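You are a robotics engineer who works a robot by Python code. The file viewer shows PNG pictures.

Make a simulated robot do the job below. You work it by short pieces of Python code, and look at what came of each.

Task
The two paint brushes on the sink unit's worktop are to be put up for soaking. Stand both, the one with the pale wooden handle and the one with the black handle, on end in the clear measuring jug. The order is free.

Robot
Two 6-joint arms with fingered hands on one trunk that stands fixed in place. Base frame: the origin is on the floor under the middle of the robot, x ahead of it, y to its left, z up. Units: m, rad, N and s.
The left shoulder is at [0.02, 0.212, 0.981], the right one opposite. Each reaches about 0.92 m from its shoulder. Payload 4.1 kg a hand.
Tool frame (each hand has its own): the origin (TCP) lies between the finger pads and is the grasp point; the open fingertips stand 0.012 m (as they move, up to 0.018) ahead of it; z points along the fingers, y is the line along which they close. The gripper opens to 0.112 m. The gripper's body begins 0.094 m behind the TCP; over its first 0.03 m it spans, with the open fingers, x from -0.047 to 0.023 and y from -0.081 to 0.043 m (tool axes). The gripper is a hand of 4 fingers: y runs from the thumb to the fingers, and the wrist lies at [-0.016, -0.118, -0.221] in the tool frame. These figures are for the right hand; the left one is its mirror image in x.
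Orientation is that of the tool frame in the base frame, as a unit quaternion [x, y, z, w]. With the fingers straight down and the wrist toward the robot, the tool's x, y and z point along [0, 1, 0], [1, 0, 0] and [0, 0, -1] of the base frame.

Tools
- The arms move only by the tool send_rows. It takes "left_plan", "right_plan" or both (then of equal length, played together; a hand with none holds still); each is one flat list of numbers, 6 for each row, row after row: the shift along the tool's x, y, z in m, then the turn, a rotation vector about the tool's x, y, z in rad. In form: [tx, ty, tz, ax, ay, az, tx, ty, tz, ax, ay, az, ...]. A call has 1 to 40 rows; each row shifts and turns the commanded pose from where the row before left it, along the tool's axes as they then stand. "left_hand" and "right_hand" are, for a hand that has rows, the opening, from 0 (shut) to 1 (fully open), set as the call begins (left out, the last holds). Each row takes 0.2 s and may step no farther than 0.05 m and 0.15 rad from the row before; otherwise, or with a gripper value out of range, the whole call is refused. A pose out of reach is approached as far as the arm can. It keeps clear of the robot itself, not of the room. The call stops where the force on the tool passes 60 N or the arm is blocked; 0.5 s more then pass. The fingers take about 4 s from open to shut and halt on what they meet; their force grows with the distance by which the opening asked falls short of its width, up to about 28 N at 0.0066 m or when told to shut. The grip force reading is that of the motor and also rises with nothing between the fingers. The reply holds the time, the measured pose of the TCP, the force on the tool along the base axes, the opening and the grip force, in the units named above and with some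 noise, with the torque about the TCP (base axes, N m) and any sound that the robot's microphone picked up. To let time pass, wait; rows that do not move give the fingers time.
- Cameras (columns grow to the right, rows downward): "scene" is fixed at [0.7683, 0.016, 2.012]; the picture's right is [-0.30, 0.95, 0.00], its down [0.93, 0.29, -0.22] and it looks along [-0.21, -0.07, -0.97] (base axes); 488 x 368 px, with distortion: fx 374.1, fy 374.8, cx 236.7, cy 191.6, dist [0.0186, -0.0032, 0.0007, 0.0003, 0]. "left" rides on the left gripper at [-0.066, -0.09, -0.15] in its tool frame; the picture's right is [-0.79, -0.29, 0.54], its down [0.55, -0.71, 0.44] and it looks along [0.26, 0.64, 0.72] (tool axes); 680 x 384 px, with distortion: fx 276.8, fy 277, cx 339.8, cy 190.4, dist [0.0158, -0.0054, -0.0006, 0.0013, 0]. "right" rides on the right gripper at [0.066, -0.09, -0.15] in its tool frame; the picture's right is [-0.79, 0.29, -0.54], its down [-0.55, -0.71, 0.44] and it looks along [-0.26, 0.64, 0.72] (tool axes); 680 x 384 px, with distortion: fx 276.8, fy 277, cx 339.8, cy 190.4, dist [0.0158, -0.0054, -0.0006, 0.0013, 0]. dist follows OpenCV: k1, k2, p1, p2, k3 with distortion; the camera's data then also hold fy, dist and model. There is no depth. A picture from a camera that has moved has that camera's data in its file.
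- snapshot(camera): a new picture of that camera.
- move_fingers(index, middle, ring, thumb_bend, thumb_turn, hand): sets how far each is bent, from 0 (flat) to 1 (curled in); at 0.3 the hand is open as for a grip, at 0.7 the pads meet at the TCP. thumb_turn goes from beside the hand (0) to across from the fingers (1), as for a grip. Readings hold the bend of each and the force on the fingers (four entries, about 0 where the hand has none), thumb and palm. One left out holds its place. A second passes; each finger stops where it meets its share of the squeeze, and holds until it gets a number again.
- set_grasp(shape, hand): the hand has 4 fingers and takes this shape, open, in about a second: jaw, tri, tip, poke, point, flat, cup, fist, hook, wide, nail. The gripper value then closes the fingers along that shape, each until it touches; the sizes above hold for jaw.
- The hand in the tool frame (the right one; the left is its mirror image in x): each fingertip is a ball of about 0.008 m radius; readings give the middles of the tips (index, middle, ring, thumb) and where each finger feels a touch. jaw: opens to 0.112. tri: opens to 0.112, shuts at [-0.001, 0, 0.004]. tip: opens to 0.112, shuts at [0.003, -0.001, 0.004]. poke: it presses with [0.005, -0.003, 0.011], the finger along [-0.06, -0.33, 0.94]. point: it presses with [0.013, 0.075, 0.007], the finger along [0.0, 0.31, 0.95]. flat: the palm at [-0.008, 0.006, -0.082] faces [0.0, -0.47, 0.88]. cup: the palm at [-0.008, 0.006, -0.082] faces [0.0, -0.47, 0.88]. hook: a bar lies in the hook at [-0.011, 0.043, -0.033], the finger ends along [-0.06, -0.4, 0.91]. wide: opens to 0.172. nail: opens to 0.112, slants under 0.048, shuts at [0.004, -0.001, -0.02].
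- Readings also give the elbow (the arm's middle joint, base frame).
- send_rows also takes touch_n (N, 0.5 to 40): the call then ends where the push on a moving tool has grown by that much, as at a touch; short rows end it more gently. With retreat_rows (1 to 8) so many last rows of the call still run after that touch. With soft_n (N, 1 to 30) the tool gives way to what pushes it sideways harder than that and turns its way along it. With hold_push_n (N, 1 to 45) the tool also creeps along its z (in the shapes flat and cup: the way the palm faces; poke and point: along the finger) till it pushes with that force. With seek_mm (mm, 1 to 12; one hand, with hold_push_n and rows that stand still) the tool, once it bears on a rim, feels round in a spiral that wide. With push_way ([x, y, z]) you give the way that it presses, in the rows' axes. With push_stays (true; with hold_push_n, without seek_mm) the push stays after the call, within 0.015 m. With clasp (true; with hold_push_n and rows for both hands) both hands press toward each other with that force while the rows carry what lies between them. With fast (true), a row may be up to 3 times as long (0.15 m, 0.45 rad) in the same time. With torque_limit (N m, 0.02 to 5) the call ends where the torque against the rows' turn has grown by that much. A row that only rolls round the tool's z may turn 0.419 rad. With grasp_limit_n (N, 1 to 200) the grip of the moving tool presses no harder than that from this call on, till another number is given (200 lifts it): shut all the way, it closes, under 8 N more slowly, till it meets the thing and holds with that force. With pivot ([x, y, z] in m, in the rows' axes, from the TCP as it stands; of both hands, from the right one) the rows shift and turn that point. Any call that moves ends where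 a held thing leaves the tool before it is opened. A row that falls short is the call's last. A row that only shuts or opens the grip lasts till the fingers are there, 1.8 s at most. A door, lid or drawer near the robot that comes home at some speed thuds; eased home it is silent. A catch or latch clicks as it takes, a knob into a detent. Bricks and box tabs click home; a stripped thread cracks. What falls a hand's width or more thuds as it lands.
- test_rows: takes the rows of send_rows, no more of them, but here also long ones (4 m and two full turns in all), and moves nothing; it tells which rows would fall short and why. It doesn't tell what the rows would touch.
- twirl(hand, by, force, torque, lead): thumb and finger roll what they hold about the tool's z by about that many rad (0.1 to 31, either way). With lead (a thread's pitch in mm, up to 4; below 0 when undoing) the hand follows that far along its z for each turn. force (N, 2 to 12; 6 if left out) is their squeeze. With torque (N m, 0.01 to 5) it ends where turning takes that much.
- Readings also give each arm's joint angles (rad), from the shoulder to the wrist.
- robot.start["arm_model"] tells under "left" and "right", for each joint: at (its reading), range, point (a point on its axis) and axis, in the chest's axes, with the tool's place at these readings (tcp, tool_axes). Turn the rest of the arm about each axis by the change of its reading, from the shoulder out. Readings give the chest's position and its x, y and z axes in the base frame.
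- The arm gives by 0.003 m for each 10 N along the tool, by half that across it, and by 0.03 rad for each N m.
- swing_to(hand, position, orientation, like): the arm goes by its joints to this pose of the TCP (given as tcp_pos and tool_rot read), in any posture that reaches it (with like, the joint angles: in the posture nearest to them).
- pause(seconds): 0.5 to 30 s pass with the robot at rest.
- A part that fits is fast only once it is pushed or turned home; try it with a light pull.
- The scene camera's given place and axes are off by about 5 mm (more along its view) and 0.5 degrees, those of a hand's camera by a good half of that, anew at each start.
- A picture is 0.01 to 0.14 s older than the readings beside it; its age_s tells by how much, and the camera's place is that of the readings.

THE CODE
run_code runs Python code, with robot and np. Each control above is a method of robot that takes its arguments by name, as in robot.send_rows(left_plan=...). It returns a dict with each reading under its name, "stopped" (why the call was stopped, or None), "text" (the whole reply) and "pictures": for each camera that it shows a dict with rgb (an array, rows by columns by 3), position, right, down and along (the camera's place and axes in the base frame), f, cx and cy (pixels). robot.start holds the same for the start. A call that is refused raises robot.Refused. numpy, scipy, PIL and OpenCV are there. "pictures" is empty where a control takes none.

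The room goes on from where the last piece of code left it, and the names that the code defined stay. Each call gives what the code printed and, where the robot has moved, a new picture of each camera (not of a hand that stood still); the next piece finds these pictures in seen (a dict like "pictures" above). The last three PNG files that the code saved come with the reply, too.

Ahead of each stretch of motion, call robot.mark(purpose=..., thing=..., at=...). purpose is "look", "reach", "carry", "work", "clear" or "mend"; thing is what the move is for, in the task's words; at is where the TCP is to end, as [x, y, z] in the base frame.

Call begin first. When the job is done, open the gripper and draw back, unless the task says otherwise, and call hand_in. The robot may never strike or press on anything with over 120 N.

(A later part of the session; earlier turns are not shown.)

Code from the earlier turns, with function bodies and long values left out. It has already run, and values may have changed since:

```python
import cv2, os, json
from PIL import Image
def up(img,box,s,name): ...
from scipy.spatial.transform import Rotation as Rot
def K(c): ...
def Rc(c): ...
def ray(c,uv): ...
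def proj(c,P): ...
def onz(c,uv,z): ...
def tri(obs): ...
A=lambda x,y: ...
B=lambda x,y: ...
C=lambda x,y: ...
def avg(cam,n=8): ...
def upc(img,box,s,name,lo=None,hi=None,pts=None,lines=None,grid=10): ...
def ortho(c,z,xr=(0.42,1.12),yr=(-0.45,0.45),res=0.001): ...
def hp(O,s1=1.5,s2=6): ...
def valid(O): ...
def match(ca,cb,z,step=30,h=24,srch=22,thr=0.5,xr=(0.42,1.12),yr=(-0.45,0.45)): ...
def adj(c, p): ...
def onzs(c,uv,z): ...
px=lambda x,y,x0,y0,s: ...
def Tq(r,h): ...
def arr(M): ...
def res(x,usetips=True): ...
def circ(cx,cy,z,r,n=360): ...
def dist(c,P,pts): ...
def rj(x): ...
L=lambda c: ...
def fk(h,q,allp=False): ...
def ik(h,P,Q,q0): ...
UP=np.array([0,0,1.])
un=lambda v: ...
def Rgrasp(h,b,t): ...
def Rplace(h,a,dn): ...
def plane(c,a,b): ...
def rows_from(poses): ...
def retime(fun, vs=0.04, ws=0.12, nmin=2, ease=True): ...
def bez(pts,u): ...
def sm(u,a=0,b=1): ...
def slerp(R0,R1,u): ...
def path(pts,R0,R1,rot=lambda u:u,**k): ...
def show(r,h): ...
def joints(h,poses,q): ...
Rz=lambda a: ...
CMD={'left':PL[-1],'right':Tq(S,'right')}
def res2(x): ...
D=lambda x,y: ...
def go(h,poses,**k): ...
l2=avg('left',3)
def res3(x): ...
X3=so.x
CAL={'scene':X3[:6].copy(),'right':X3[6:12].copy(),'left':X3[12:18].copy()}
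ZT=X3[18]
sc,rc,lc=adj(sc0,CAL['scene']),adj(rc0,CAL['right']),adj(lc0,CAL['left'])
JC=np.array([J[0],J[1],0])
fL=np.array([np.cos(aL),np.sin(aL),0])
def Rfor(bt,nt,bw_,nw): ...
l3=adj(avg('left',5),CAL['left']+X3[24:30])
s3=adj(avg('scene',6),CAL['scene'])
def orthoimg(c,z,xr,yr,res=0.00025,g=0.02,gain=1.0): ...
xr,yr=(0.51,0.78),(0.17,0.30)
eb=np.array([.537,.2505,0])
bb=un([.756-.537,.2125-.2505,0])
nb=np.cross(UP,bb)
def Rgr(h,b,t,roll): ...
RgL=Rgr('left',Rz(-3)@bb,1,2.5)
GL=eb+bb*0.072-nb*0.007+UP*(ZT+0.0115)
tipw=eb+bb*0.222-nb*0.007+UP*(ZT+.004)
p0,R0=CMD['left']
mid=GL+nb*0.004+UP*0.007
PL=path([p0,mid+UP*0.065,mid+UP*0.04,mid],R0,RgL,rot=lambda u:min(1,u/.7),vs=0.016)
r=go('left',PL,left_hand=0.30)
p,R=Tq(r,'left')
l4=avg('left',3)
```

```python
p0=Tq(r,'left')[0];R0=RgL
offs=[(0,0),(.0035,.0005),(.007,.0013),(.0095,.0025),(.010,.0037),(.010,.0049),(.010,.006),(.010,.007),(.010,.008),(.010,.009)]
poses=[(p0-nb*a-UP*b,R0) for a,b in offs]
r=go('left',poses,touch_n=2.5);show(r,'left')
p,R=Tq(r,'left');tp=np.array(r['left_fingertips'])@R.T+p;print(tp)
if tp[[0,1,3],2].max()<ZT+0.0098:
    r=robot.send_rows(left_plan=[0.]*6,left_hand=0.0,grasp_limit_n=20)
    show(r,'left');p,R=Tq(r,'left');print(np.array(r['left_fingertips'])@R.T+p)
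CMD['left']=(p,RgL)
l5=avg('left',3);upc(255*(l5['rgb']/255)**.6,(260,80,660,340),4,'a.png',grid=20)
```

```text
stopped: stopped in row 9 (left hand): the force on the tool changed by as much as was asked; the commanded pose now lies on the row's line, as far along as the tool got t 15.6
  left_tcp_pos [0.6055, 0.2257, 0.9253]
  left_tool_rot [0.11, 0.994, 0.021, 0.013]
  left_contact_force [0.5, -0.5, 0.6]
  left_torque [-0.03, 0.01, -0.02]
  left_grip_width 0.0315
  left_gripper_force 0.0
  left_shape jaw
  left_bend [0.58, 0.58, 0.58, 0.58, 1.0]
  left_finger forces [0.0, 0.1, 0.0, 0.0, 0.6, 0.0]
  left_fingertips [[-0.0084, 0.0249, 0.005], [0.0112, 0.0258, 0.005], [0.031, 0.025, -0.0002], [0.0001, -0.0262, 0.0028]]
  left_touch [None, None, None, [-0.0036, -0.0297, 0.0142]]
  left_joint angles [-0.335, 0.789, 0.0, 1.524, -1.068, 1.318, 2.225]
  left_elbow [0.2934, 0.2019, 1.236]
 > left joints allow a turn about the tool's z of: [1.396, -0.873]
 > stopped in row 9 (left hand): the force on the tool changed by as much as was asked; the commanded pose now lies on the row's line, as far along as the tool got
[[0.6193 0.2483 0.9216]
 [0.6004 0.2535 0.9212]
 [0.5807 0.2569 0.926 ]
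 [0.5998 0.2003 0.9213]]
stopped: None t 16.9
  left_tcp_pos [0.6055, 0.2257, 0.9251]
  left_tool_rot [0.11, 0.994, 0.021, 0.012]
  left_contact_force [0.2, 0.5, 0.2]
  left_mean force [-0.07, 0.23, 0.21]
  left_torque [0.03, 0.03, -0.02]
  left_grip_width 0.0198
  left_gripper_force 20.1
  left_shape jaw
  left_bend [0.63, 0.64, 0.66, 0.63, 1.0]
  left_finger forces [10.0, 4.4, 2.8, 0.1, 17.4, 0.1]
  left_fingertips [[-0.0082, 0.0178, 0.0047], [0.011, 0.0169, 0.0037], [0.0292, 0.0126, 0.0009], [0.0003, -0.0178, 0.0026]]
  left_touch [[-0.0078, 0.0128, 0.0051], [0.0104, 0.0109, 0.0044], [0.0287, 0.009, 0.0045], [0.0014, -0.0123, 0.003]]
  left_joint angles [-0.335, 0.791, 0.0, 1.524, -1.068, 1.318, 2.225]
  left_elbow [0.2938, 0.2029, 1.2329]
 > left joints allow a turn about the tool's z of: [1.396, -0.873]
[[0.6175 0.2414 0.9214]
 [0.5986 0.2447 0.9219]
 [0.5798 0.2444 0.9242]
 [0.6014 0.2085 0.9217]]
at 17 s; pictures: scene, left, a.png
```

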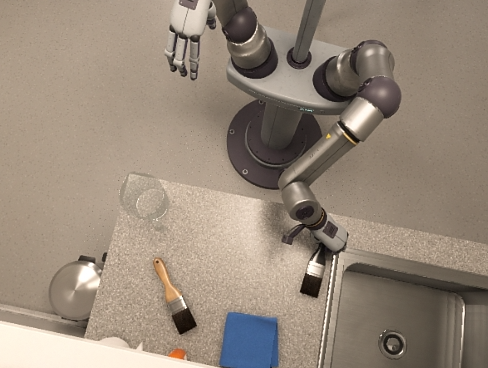

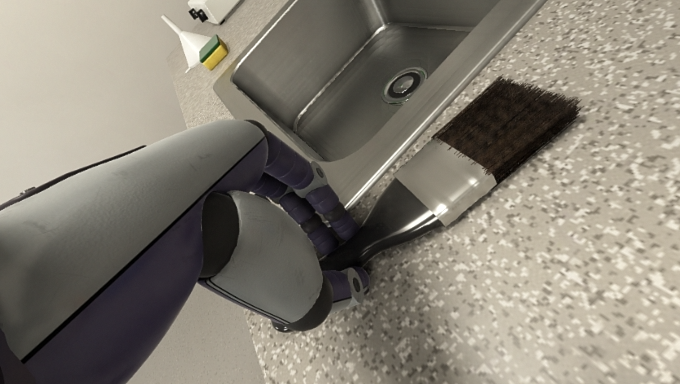

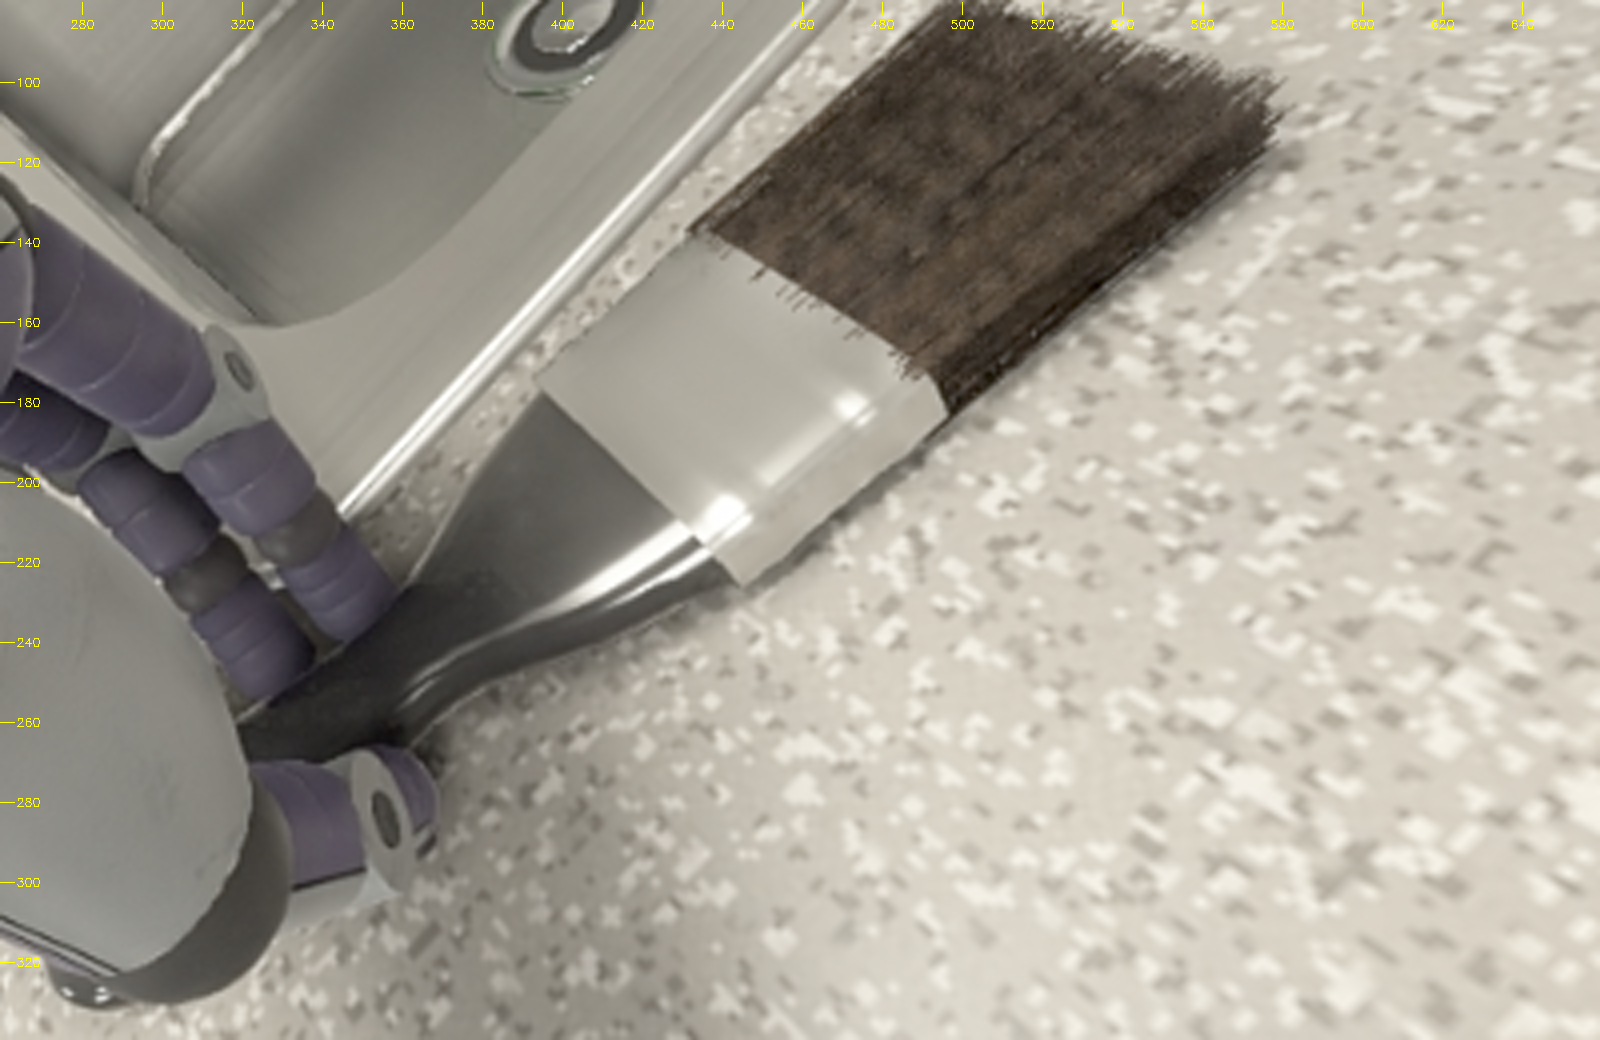

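```python
pg,Rg=Tq(r,'left')
robot.mark(purpose="carry",thing="paint brush with the black handle",at=[float(v) for v in JC+fL*0.02+UP*1.085])
p0,R0=CMD['left']
poses=[(p0+UP*h,R0) for h in (0,.0015,.004,.007,.011,.015,.018)]
r=go('left',poses);show(r,'left')
l6=avg('left',2);upc(255*(l6['rgb']/255)**.6,(260,60,660,340),4,'a.png',grid=20)
upc(255*((l6['rgb']+l5['rgb'])/510)**.6,(260,60,660,340),4,'b.png',grid=20)
```

```text
stopped: stopped in row 6 (left hand): the held thing left the tool; the commanded pose is now the measured one t 18.6
  left_tcp_pos [0.6045, 0.2243, 0.9451]
  left_tool_rot [0.11, 0.994, 0.021, 0.013]
  left_contact_force [0.0, 0.2, 0.0]
  left_torque [-0.02, 0.01, 0.02]
  left_grip_width 0.0081
  left_gripper_force 0.0
  left_shape jaw
  left_bend [0.68, 0.68, 0.69, 0.69, 1.0]
  left_finger forces [0.0, 0.0, 0.0, 0.0, 0.1, 0.0]
  left_fingertips [[-0.0072, 0.012, 0.0042], [0.0113, 0.0118, 0.0035], [0.0286, 0.0098, -0.0003], [-0.0002, -0.0072, 0.002]]
  left_joint angles [-0.346, 0.775, 0.0, 1.491, -1.051, 1.349, 2.187]
  left_elbow [0.2882, 0.204, 1.2383]
 > left joints allow a turn about the tool's z of: [1.396, -0.698]
 > stopped in row 6 (left hand): the held thing left the tool; the commanded pose is now the measured one
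at 19 s; pictures: scene, left, a.png, b.png
```

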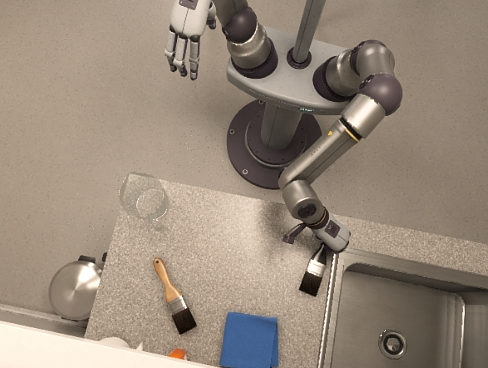

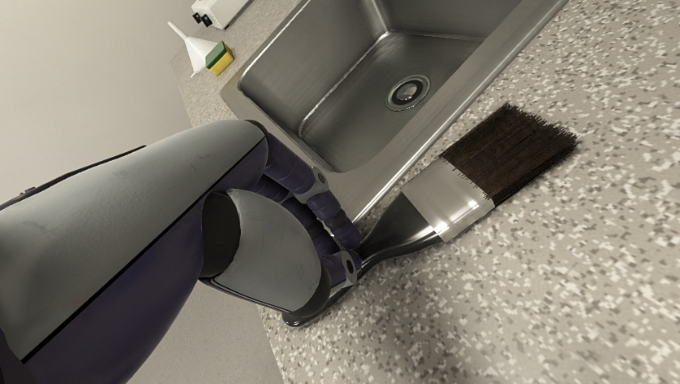

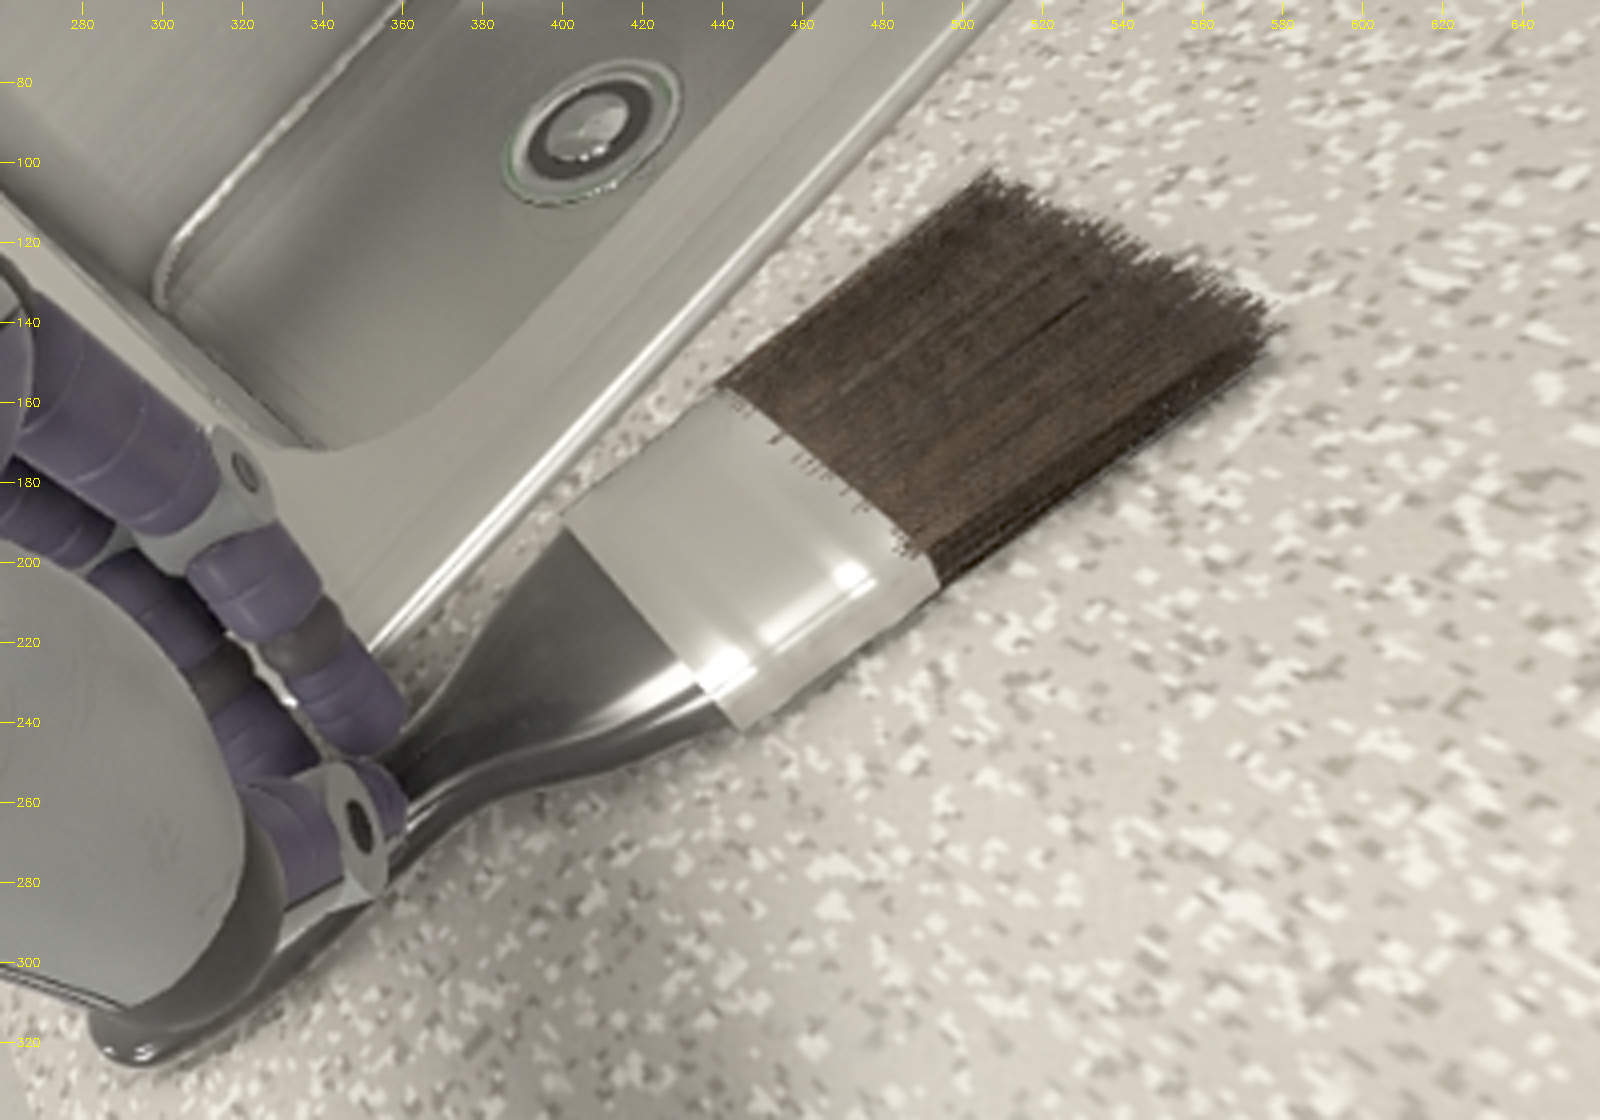

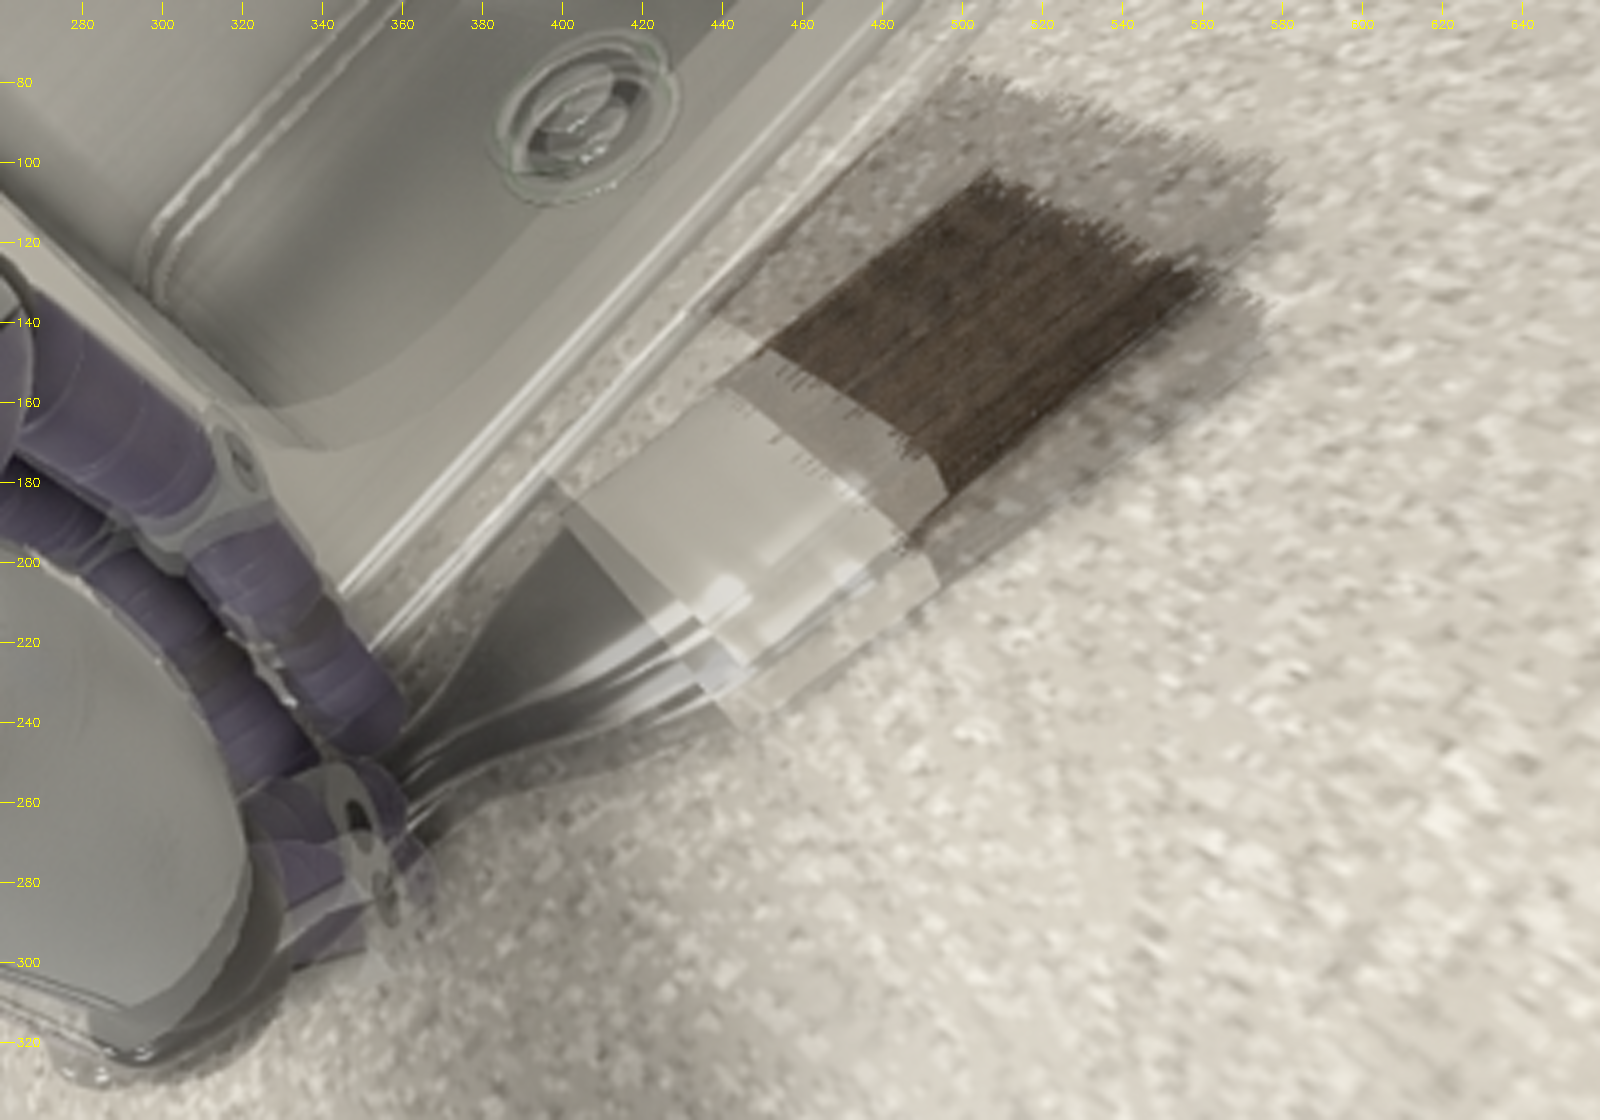

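```python
CMD['left']=Tq(r,'left')
robot.mark(purpose="mend",thing="paint brush with the black handle",at=[0.61,0.225,0.90])
r=robot.set_grasp(shape='nail',hand='left');show(r,'left')
l7=adj(avg('left',4),CAL['left']+X3[24:30]);s7=adj(avg('scene',4),CAL['scene'])
xr,yr=(0.51,0.78),(0.17,0.30)
Image.fromarray(np.hstack([orthoimg(l7,ZT+.0075,xr,yr,gain=.7),orthoimg(s7,ZT+.0075,xr,yr,gain=.7)])).save('b.png')
```

```text
stopped: None t 19.6
  left_tcp_pos [0.6045, 0.2243, 0.9451]
  left_tool_rot [0.11, 0.994, 0.021, 0.013]
  left_contact_force [0.1, -0.4, 0.1]
  left_torque [-0.01, 0.0, 0.02]
  left_grip_width 0.106
  left_gripper_force 0.0
  left_shape nail
  left_bend [0.32, 0.89, 0.93, 0.33, 0.98]
  left_finger forces [0.0, 0.0, 0.0, 0.0, 0.0, 0.1]
  left_fingertips [[-0.012, 0.0599, 0.0051], [0.0106, -0.0167, -0.0292], [0.0266, -0.0208, -0.0434], [0.0002, -0.0623, 0.0029]]
  left_joint angles [-0.347, 0.775, 0.0, 1.491, -1.051, 1.349, 2.187]
  left_elbow [0.2882, 0.204, 1.2383]
at 20 s; pictures: scene, left, b.png
```

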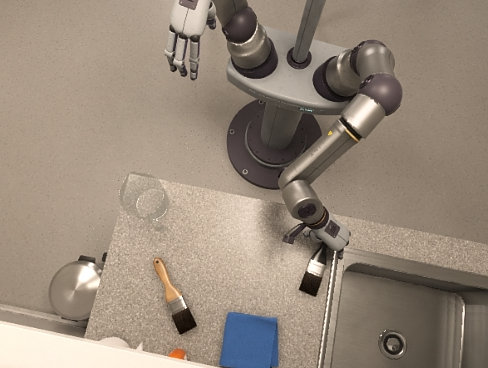

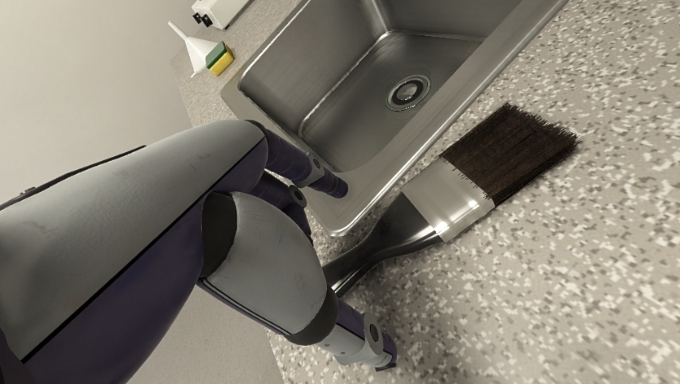

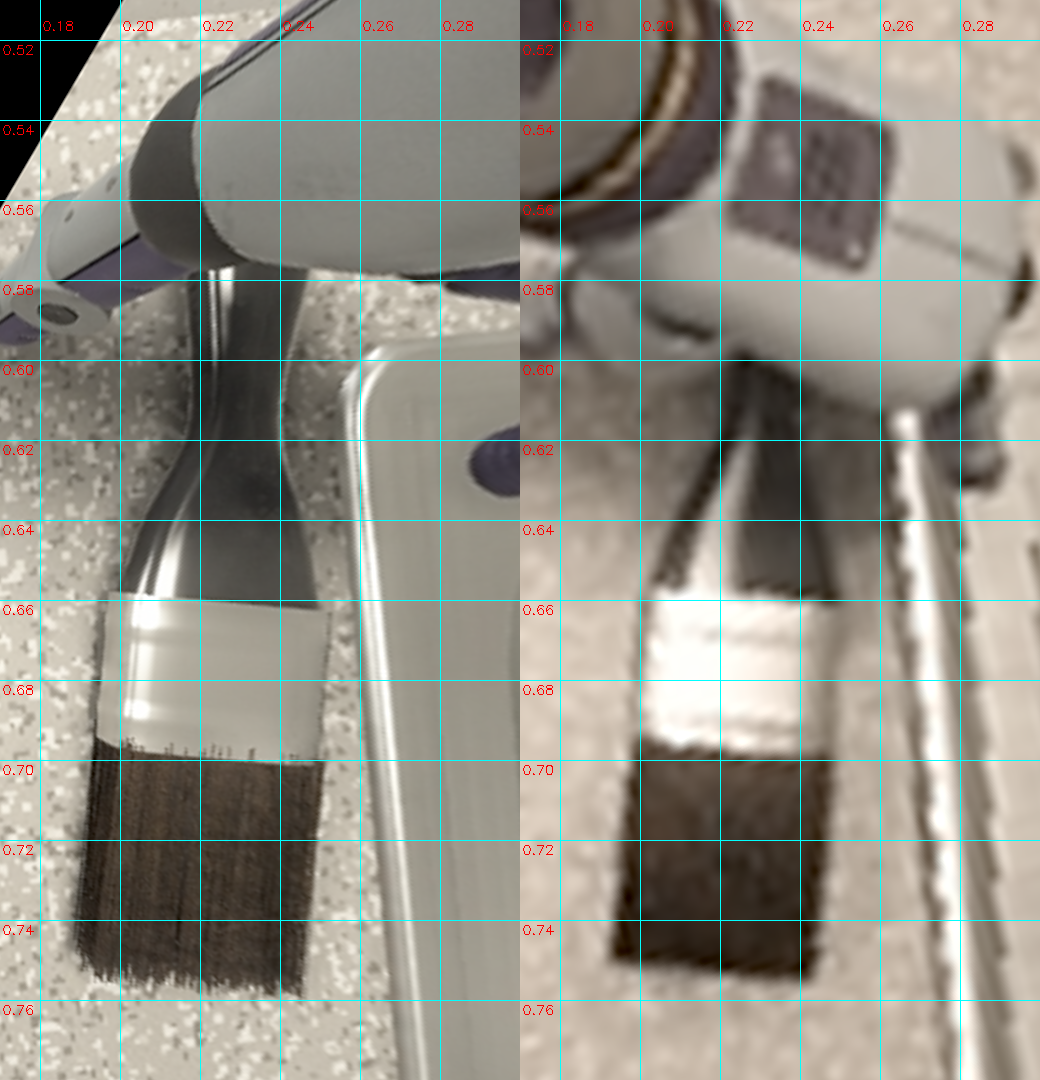

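```python
bb=un([.752-.61,.2175-.2285,0]);nb=np.cross(UP,bb);neck=np.array([.611,.2284,0])
RgL=Rgr('left',bb,0,0)
p0,R0=CMD['left']
tgt=neck-RgL@np.array([-0.004,-0.001,0])-nb*0.002+UP*0.936
r=go('left',[(p0+(tgt-p0)*sm(u),slerp(R0,RgL,sm(u))) for u in np.linspace(0,1,12)],left_hand=0.30)
show(r,'left');p,R=Tq(r,'left');print(np.array(r['left_fingertips'])@R.T+p)
l8=avg('left',3);upc(255*(l8['rgb']/255)**.6,(230,130,470,340),5,'a.png',grid=20)
```

```text
stopped: None t 22.0
  left_tcp_pos [0.6071, 0.2283, 0.9339]
  left_tool_rot [0.038, 0.999, 0.0, -0.001]
  left_contact_force [-0.6, 0.3, 0.2]
  left_torque [-0.01, -0.01, 0.03]
  left_grip_width 0.0336
  left_gripper_force 0.0
  left_shape nail
  left_bend [0.7, 0.91, 0.94, 0.5, 1.0]
  left_finger forces [0.0, 0.0, 0.1, 0.0, 0.0, 0.0]
  left_fingertips [[-0.009, 0.0241, -0.0189], [0.0109, -0.0164, -0.0356], [0.0265, -0.021, -0.0457], [-0.0019, -0.0249, -0.0201]]
  left_joint angles [-0.33, 0.845, 0.0, 1.339, -0.951, 1.445, 2.192]
  left_elbow [0.3084, 0.1935, 1.2201]
 > left joints allow a turn about the tool's z of: [1.571, -0.524]
[[0.6179 0.2516 0.9528]
 [0.5951 0.2128 0.9695]
 [0.5792 0.2094 0.9797]
 [0.6071 0.2033 0.954 ]]
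at 22 s; pictures: scene, left, a.png
```

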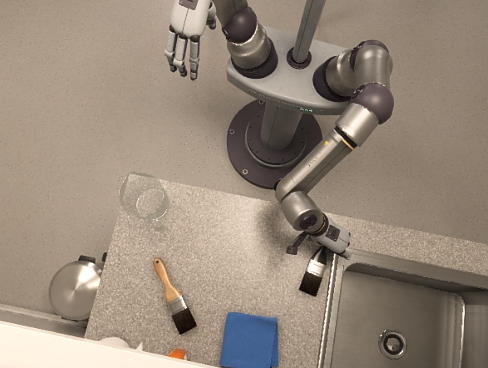

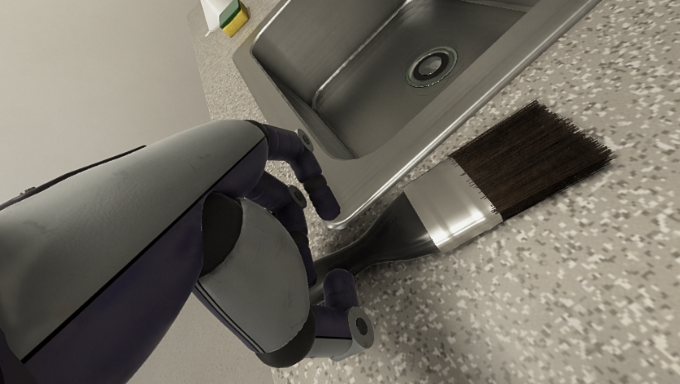

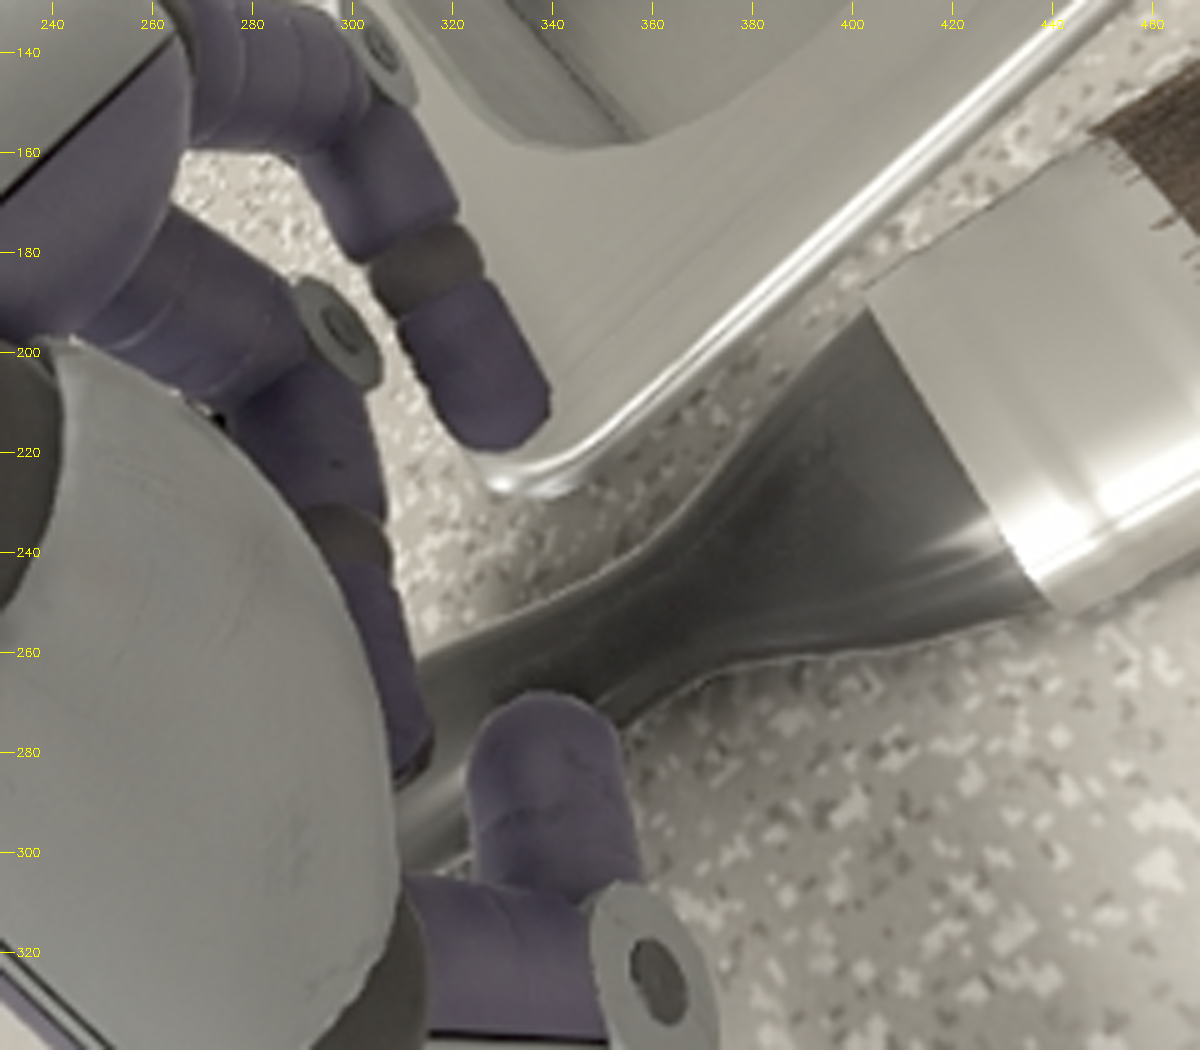

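```python
ft=np.array(r['left_fingertips']);pm=(ft[0]+ft[3])/2
p0,R0=Tq(r,'left')[0],CMD['left'][1]
RgL=Rgr('left',Rz(7)@bb,0,0.5)
tgt=neck-nb*0.002+UP*0.927-RgL@pm
robot.mark(purpose="mend",thing="paint brush with the black handle",at=[float(v) for v in tgt-UP*.004])
r=go('left',path([p0,tgt],R0,RgL,vs=0.01,ws=0.05));show(r,'left')
if r['stopped'] is None and abs(r['left_contact_force'][2])<2:
    r=robot.send_rows(left_plan=[0.]*6*3,hold_push_n=3);show(r,'left')
p,R=Tq(r,'left');print(np.array(r['left_fingertips'])@R.T+p)
if 'left_touch' in r: print([None if t is None else R@np.array(t)+p for t in r['left_touch']])
l8=avg('left',3);upc(255*(l8['rgb']/255)**.6,(230,130,470,340),5,'a.png',grid=20)
```

```text
stopped: None t 23.4
  left_tcp_pos [0.6054, 0.2262, 0.9068]
  left_tool_rot [-0.022, 1.0, 0.004, -0.001]
  left_contact_force [0.2, -0.9, -0.2]
  left_torque [0.01, 0.03, -0.01]
  left_grip_width 0.0336
  left_gripper_force 0.0
  left_shape nail
  left_bend [0.7, 0.91, 0.94, 0.5, 1.0]
  left_finger forces [0.0, 0.0, 0.0, 0.0, 0.1, 0.1]
  left_fingertips [[-0.009, 0.0241, -0.0189], [0.0108, -0.0153, -0.0349], [0.0265, -0.021, -0.0457], [-0.0019, -0.0249, -0.0201]]
  left_joint angles [-0.318, 0.909, 0.0, 1.3, -0.92, 1.484, 2.299]
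  left_elbow [0.3201, 0.1907, 1.204]
 > left joints allow a turn about the tool's z of: [1.745, -0.524]
stopped: None t 24.4
  left_tcp_pos [0.6062, 0.2278, 0.9027]
  left_tool_rot [-0.021, 1.0, 0.004, -0.001]
  left_contact_force [-0.3, -0.7, 0.1]
  left_mean force [-0.34, -0.12, 0.22]
  left_torque [-0.01, 0.0, -0.02]
  left_grip_width 0.0336
  left_gripper_force 0.0
  left_shape nail
  left_bend [0.7, 0.91, 0.94, 0.5, 1.0]
  left_finger forces [0.0, 0.1, 0.0, 0.0, 0.1, 0.0]
  left_fingertips [[-0.009, 0.0241, -0.0189], [0.0108, -0.0153, -0.0349], [0.0265, -0.021, -0.0457], [-0.0019, -0.0249, -0.0201]]
  left_joint angles [-0.316, 0.913, 0.0, 1.307, -0.922, 1.477, 2.304]
  left_elbow [0.3204, 0.1888, 1.2014]
 > left joints allow a turn about the tool's z of: [1.745, -0.524]
[[0.6142 0.2521 0.9218]
 [0.5961 0.2118 0.9375]
 [0.5807 0.2053 0.9483]
 [0.6092 0.2028 0.9226]]
at 24 s; pictures: scene, left, a.png
```

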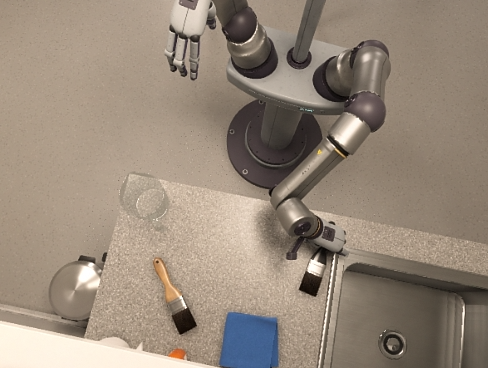

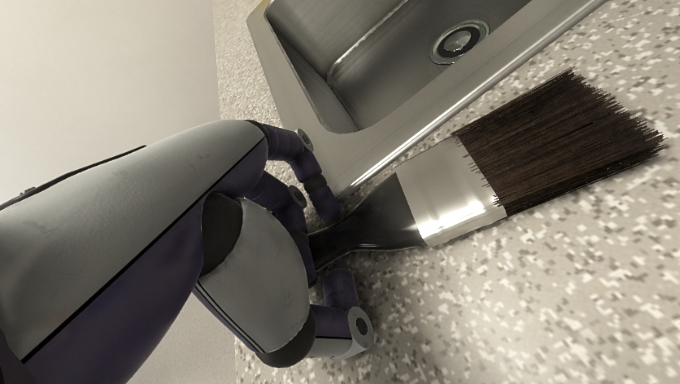

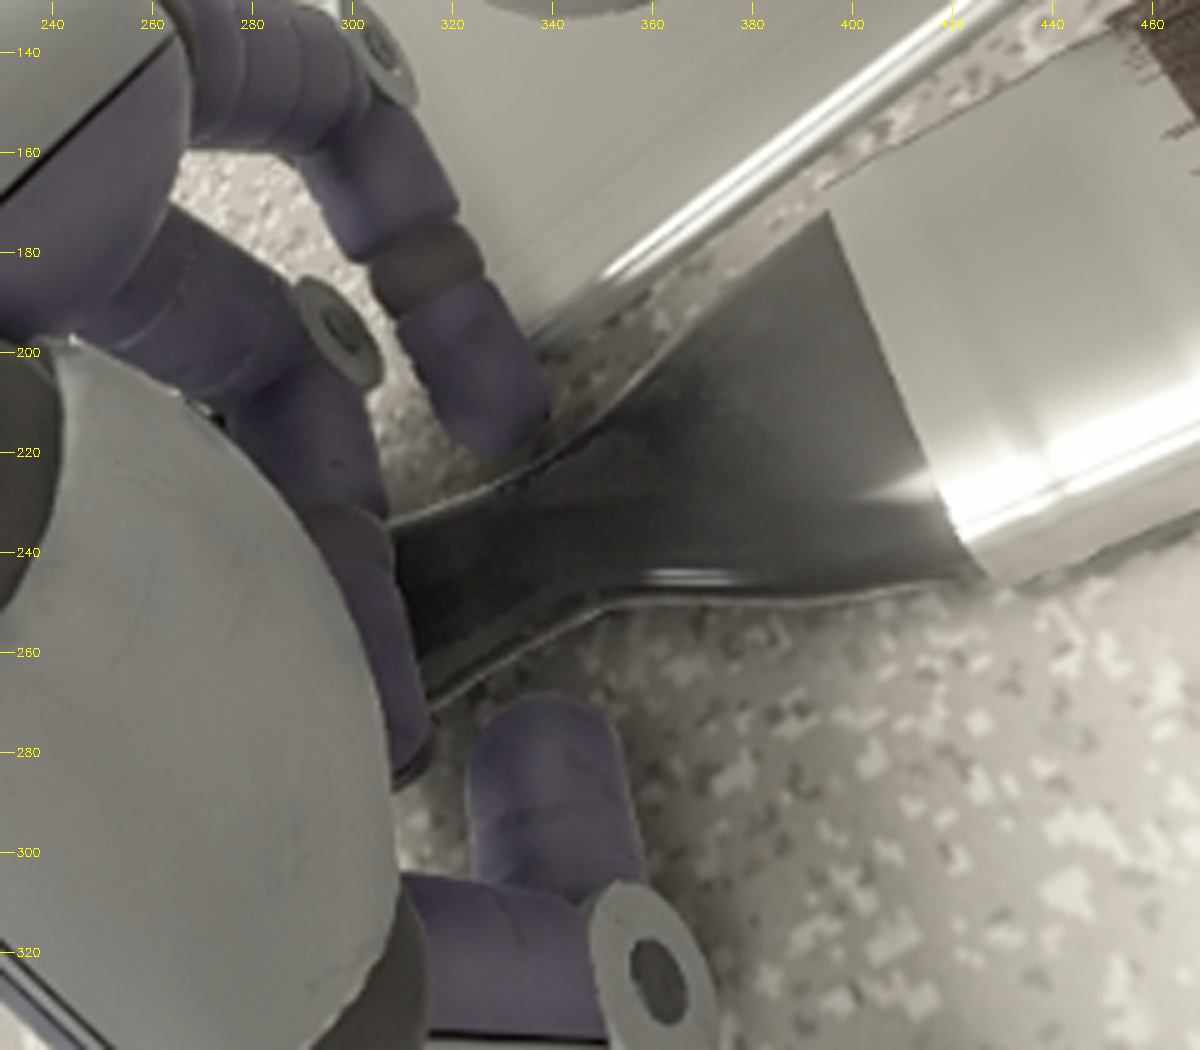

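```python
def rep(r,h):
    show(r,h);p,R=Tq(r,h);print(np.array(r[h+'_fingertips'])@R.T+p)
    if r.get(h+'_touch'): print('touch',[None if t is None else R@np.array(t)+p for t in r[h+'_touch']])
r=robot.send_rows(left_plan=[0.]*6*5,hold_push_n=3);rep(r,'left')
```

```text
stopped: None t 25.6
  left_tcp_pos [0.6055, 0.2265, 0.8993]
  left_tool_rot [-0.021, 1.0, 0.004, -0.001]
  left_contact_force [-0.8, 0.3, 4.9]
  left_mean force [0.05, 0.17, 0.83]
  left_torque [-0.06, -0.01, -0.03]
  left_grip_width 0.0335
  left_gripper_force 0.0
  left_shape nail
  left_bend [0.7, 0.91, 0.94, 0.5, 1.0]
  left_finger forces [1.2, 0.1, 0.0, 0.0, 3.3, 0.1]
  left_fingertips [[-0.009, 0.0241, -0.0189], [0.0108, -0.0153, -0.0349], [0.0265, -0.021, -0.0457], [-0.0019, -0.0249, -0.0201]]
  left_touch [[-0.0128, 0.0208, -0.0114], None, None, [0.0044, -0.0266, -0.0105]]
  left_joint angles [-0.312, 0.915, 0.0, 1.316, -0.925, 1.468, 2.313]
  left_elbow [0.3199, 0.1856, 1.2018]
 > left joints allow a turn about the tool's z of: [1.745, -0.524]
[[0.6135 0.2508 0.9184]
 [0.5954 0.2105 0.9341]
 [0.58   0.204  0.9449]
 [0.6085 0.2015 0.9192]]
touch [array([0.6174, 0.2477, 0.9108]), None, None, array([0.6022, 0.1997, 0.9096])]
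at 26 s; pictures: scene, left
```

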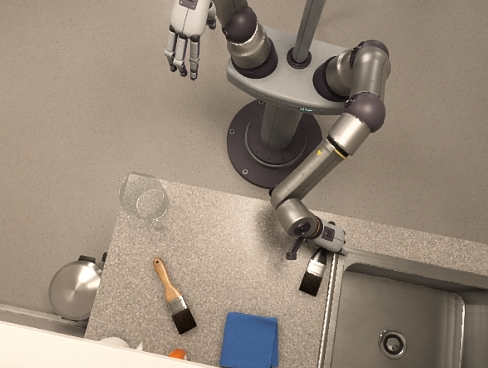

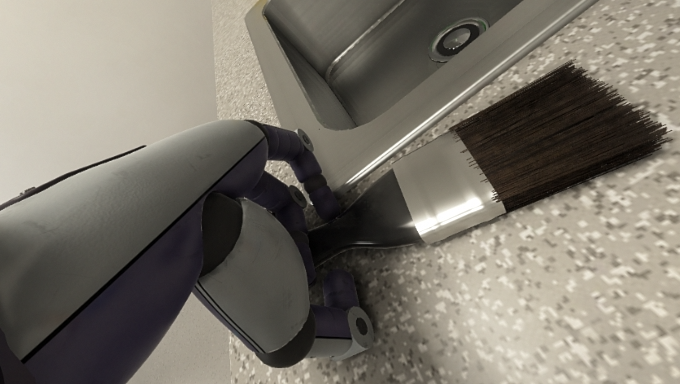

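```python
r=robot.send_rows(left_plan=[0.]*6*2,left_hand=0.0,grasp_limit_n=9,hold_push_n=3);rep(r,'left')
l9=avg('left',3);upc(255*(l9['rgb']/255)**.6,(230,130,470,340),5,'a.png',grid=20)
```

```text
stopped: None t 27.5
  left_tcp_pos [0.605, 0.2284, 0.8989]
  left_tool_rot [-0.021, 1.0, 0.004, -0.001]
  left_contact_force [0.1, 0.3, 0.9]
  left_mean force [-0.12, -0.18, 1.52]
  left_torque [0.01, -0.02, 0.01]
  left_grip_width 0.0208
  left_gripper_force 9.4
  left_shape nail
  left_bend [0.74, 0.97, 0.99, 0.5, 1.0]
  left_finger forces [6.9, 0.0, 0.1, 0.1, 5.2, 0.0]
  left_fingertips [[-0.008, 0.0165, -0.0213], [0.0105, -0.0203, -0.0455], [0.0267, -0.0243, -0.0554], [-0.0012, -0.0165, -0.0213]]
  left_touch [[-0.0081, 0.013, -0.0188], None, None, [-0.001, -0.0095, -0.021]]
  left_joint angles [-0.312, 0.916, 0.0, 1.318, -0.925, 1.466, 2.314]
  left_elbow [0.3199, 0.1856, 1.2018]
 > left joints allow a turn about the tool's z of: [1.745, -0.524]
[[0.6123 0.2451 0.9203]
 [0.5955 0.2073 0.9443]
 [0.5795 0.2026 0.9542]
 [0.6069 0.2118 0.9201]]
touch [array([0.6126, 0.2416, 0.9178]), None, None, array([0.6064, 0.2188, 0.9198])]
at 28 s; pictures: scene, left, a.png
```

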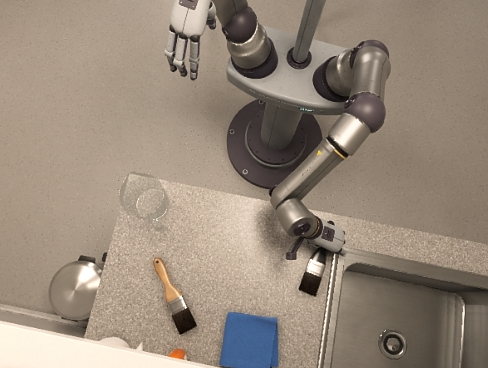

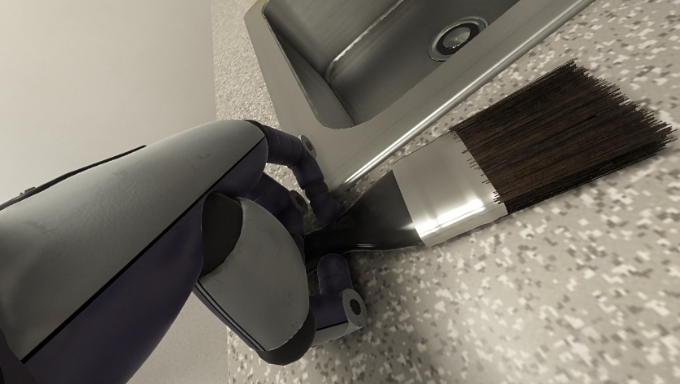

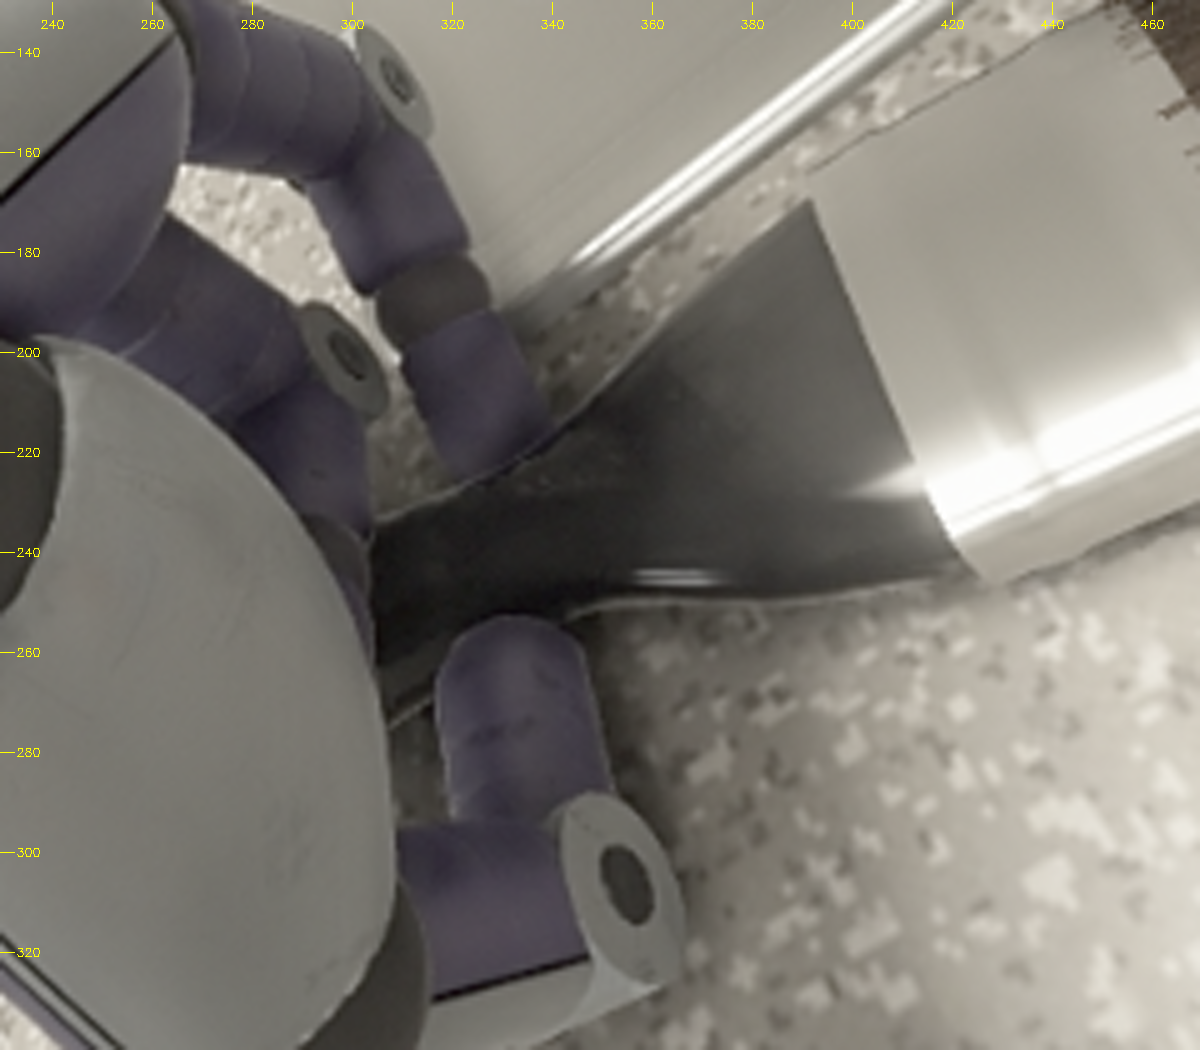

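```python
pg,Rg=Tq(r,'left');CMD['left']=(pg,RgL)
robot.mark(purpose="carry",thing="paint brush with the black handle",at=[float(v) for v in JC+fL*0.02+UP*1.085])
p0,R0=CMD['left']
r=go('left',[(p0+UP*h,R0) for h in (0,.002,.004,.006)]);rep(r,'left')
l10=avg('left',2)
upc(255*(l10['rgb']/255)**.6,(230,40,680,340),3,'a.png',grid=20)
mix=np.stack([l9['rgb'].mean(-1),l10['rgb'].mean(-1),l10['rgb'].mean(-1)],-1)
upc(255*(mix/255)**.6,(230,40,680,340),3,'b.png',grid=20)
```

```text
stopped: None t 28.5
  left_tcp_pos [0.6052, 0.228, 0.9025]
  left_tool_rot [-0.021, 1.0, 0.004, -0.001]
  left_contact_force [0.2, -0.1, -1.2]
  left_torque [0.0, -0.02, -0.02]
  left_grip_width 0.0195
  left_gripper_force 4.1
  left_shape nail
  left_bend [0.74, 0.99, 1.0, 0.5, 1.0]
  left_finger forces [2.9, 0.0, 0.0, 0.0, 2.9, 0.1]
  left_fingertips [[-0.0086, 0.0175, -0.0196], [0.0104, -0.0199, -0.0517], [0.0275, -0.0252, -0.0599], [-0.0006, -0.0166, -0.0203]]
  left_touch [[-0.0072, 0.0108, -0.0203], None, None, [-0.001, -0.0102, -0.0205]]
  left_joint angles [-0.316, 0.911, 0.0, 1.311, -0.923, 1.475, 2.306]
  left_elbow [0.3216, 0.1891, 1.2031]
 > left joints allow a turn about the tool's z of: [1.745, -0.524]
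[[0.6131 0.2457 0.9222]
 [0.5958 0.2073 0.9541]
 [0.5789 0.2012 0.9622]
 [0.6065 0.2113 0.9227]]
touch [array([0.612 , 0.2389, 0.9229]), None, None, array([0.6067, 0.2177, 0.9229])]
at 29 s; pictures: scene, left, a.png, b.png
```

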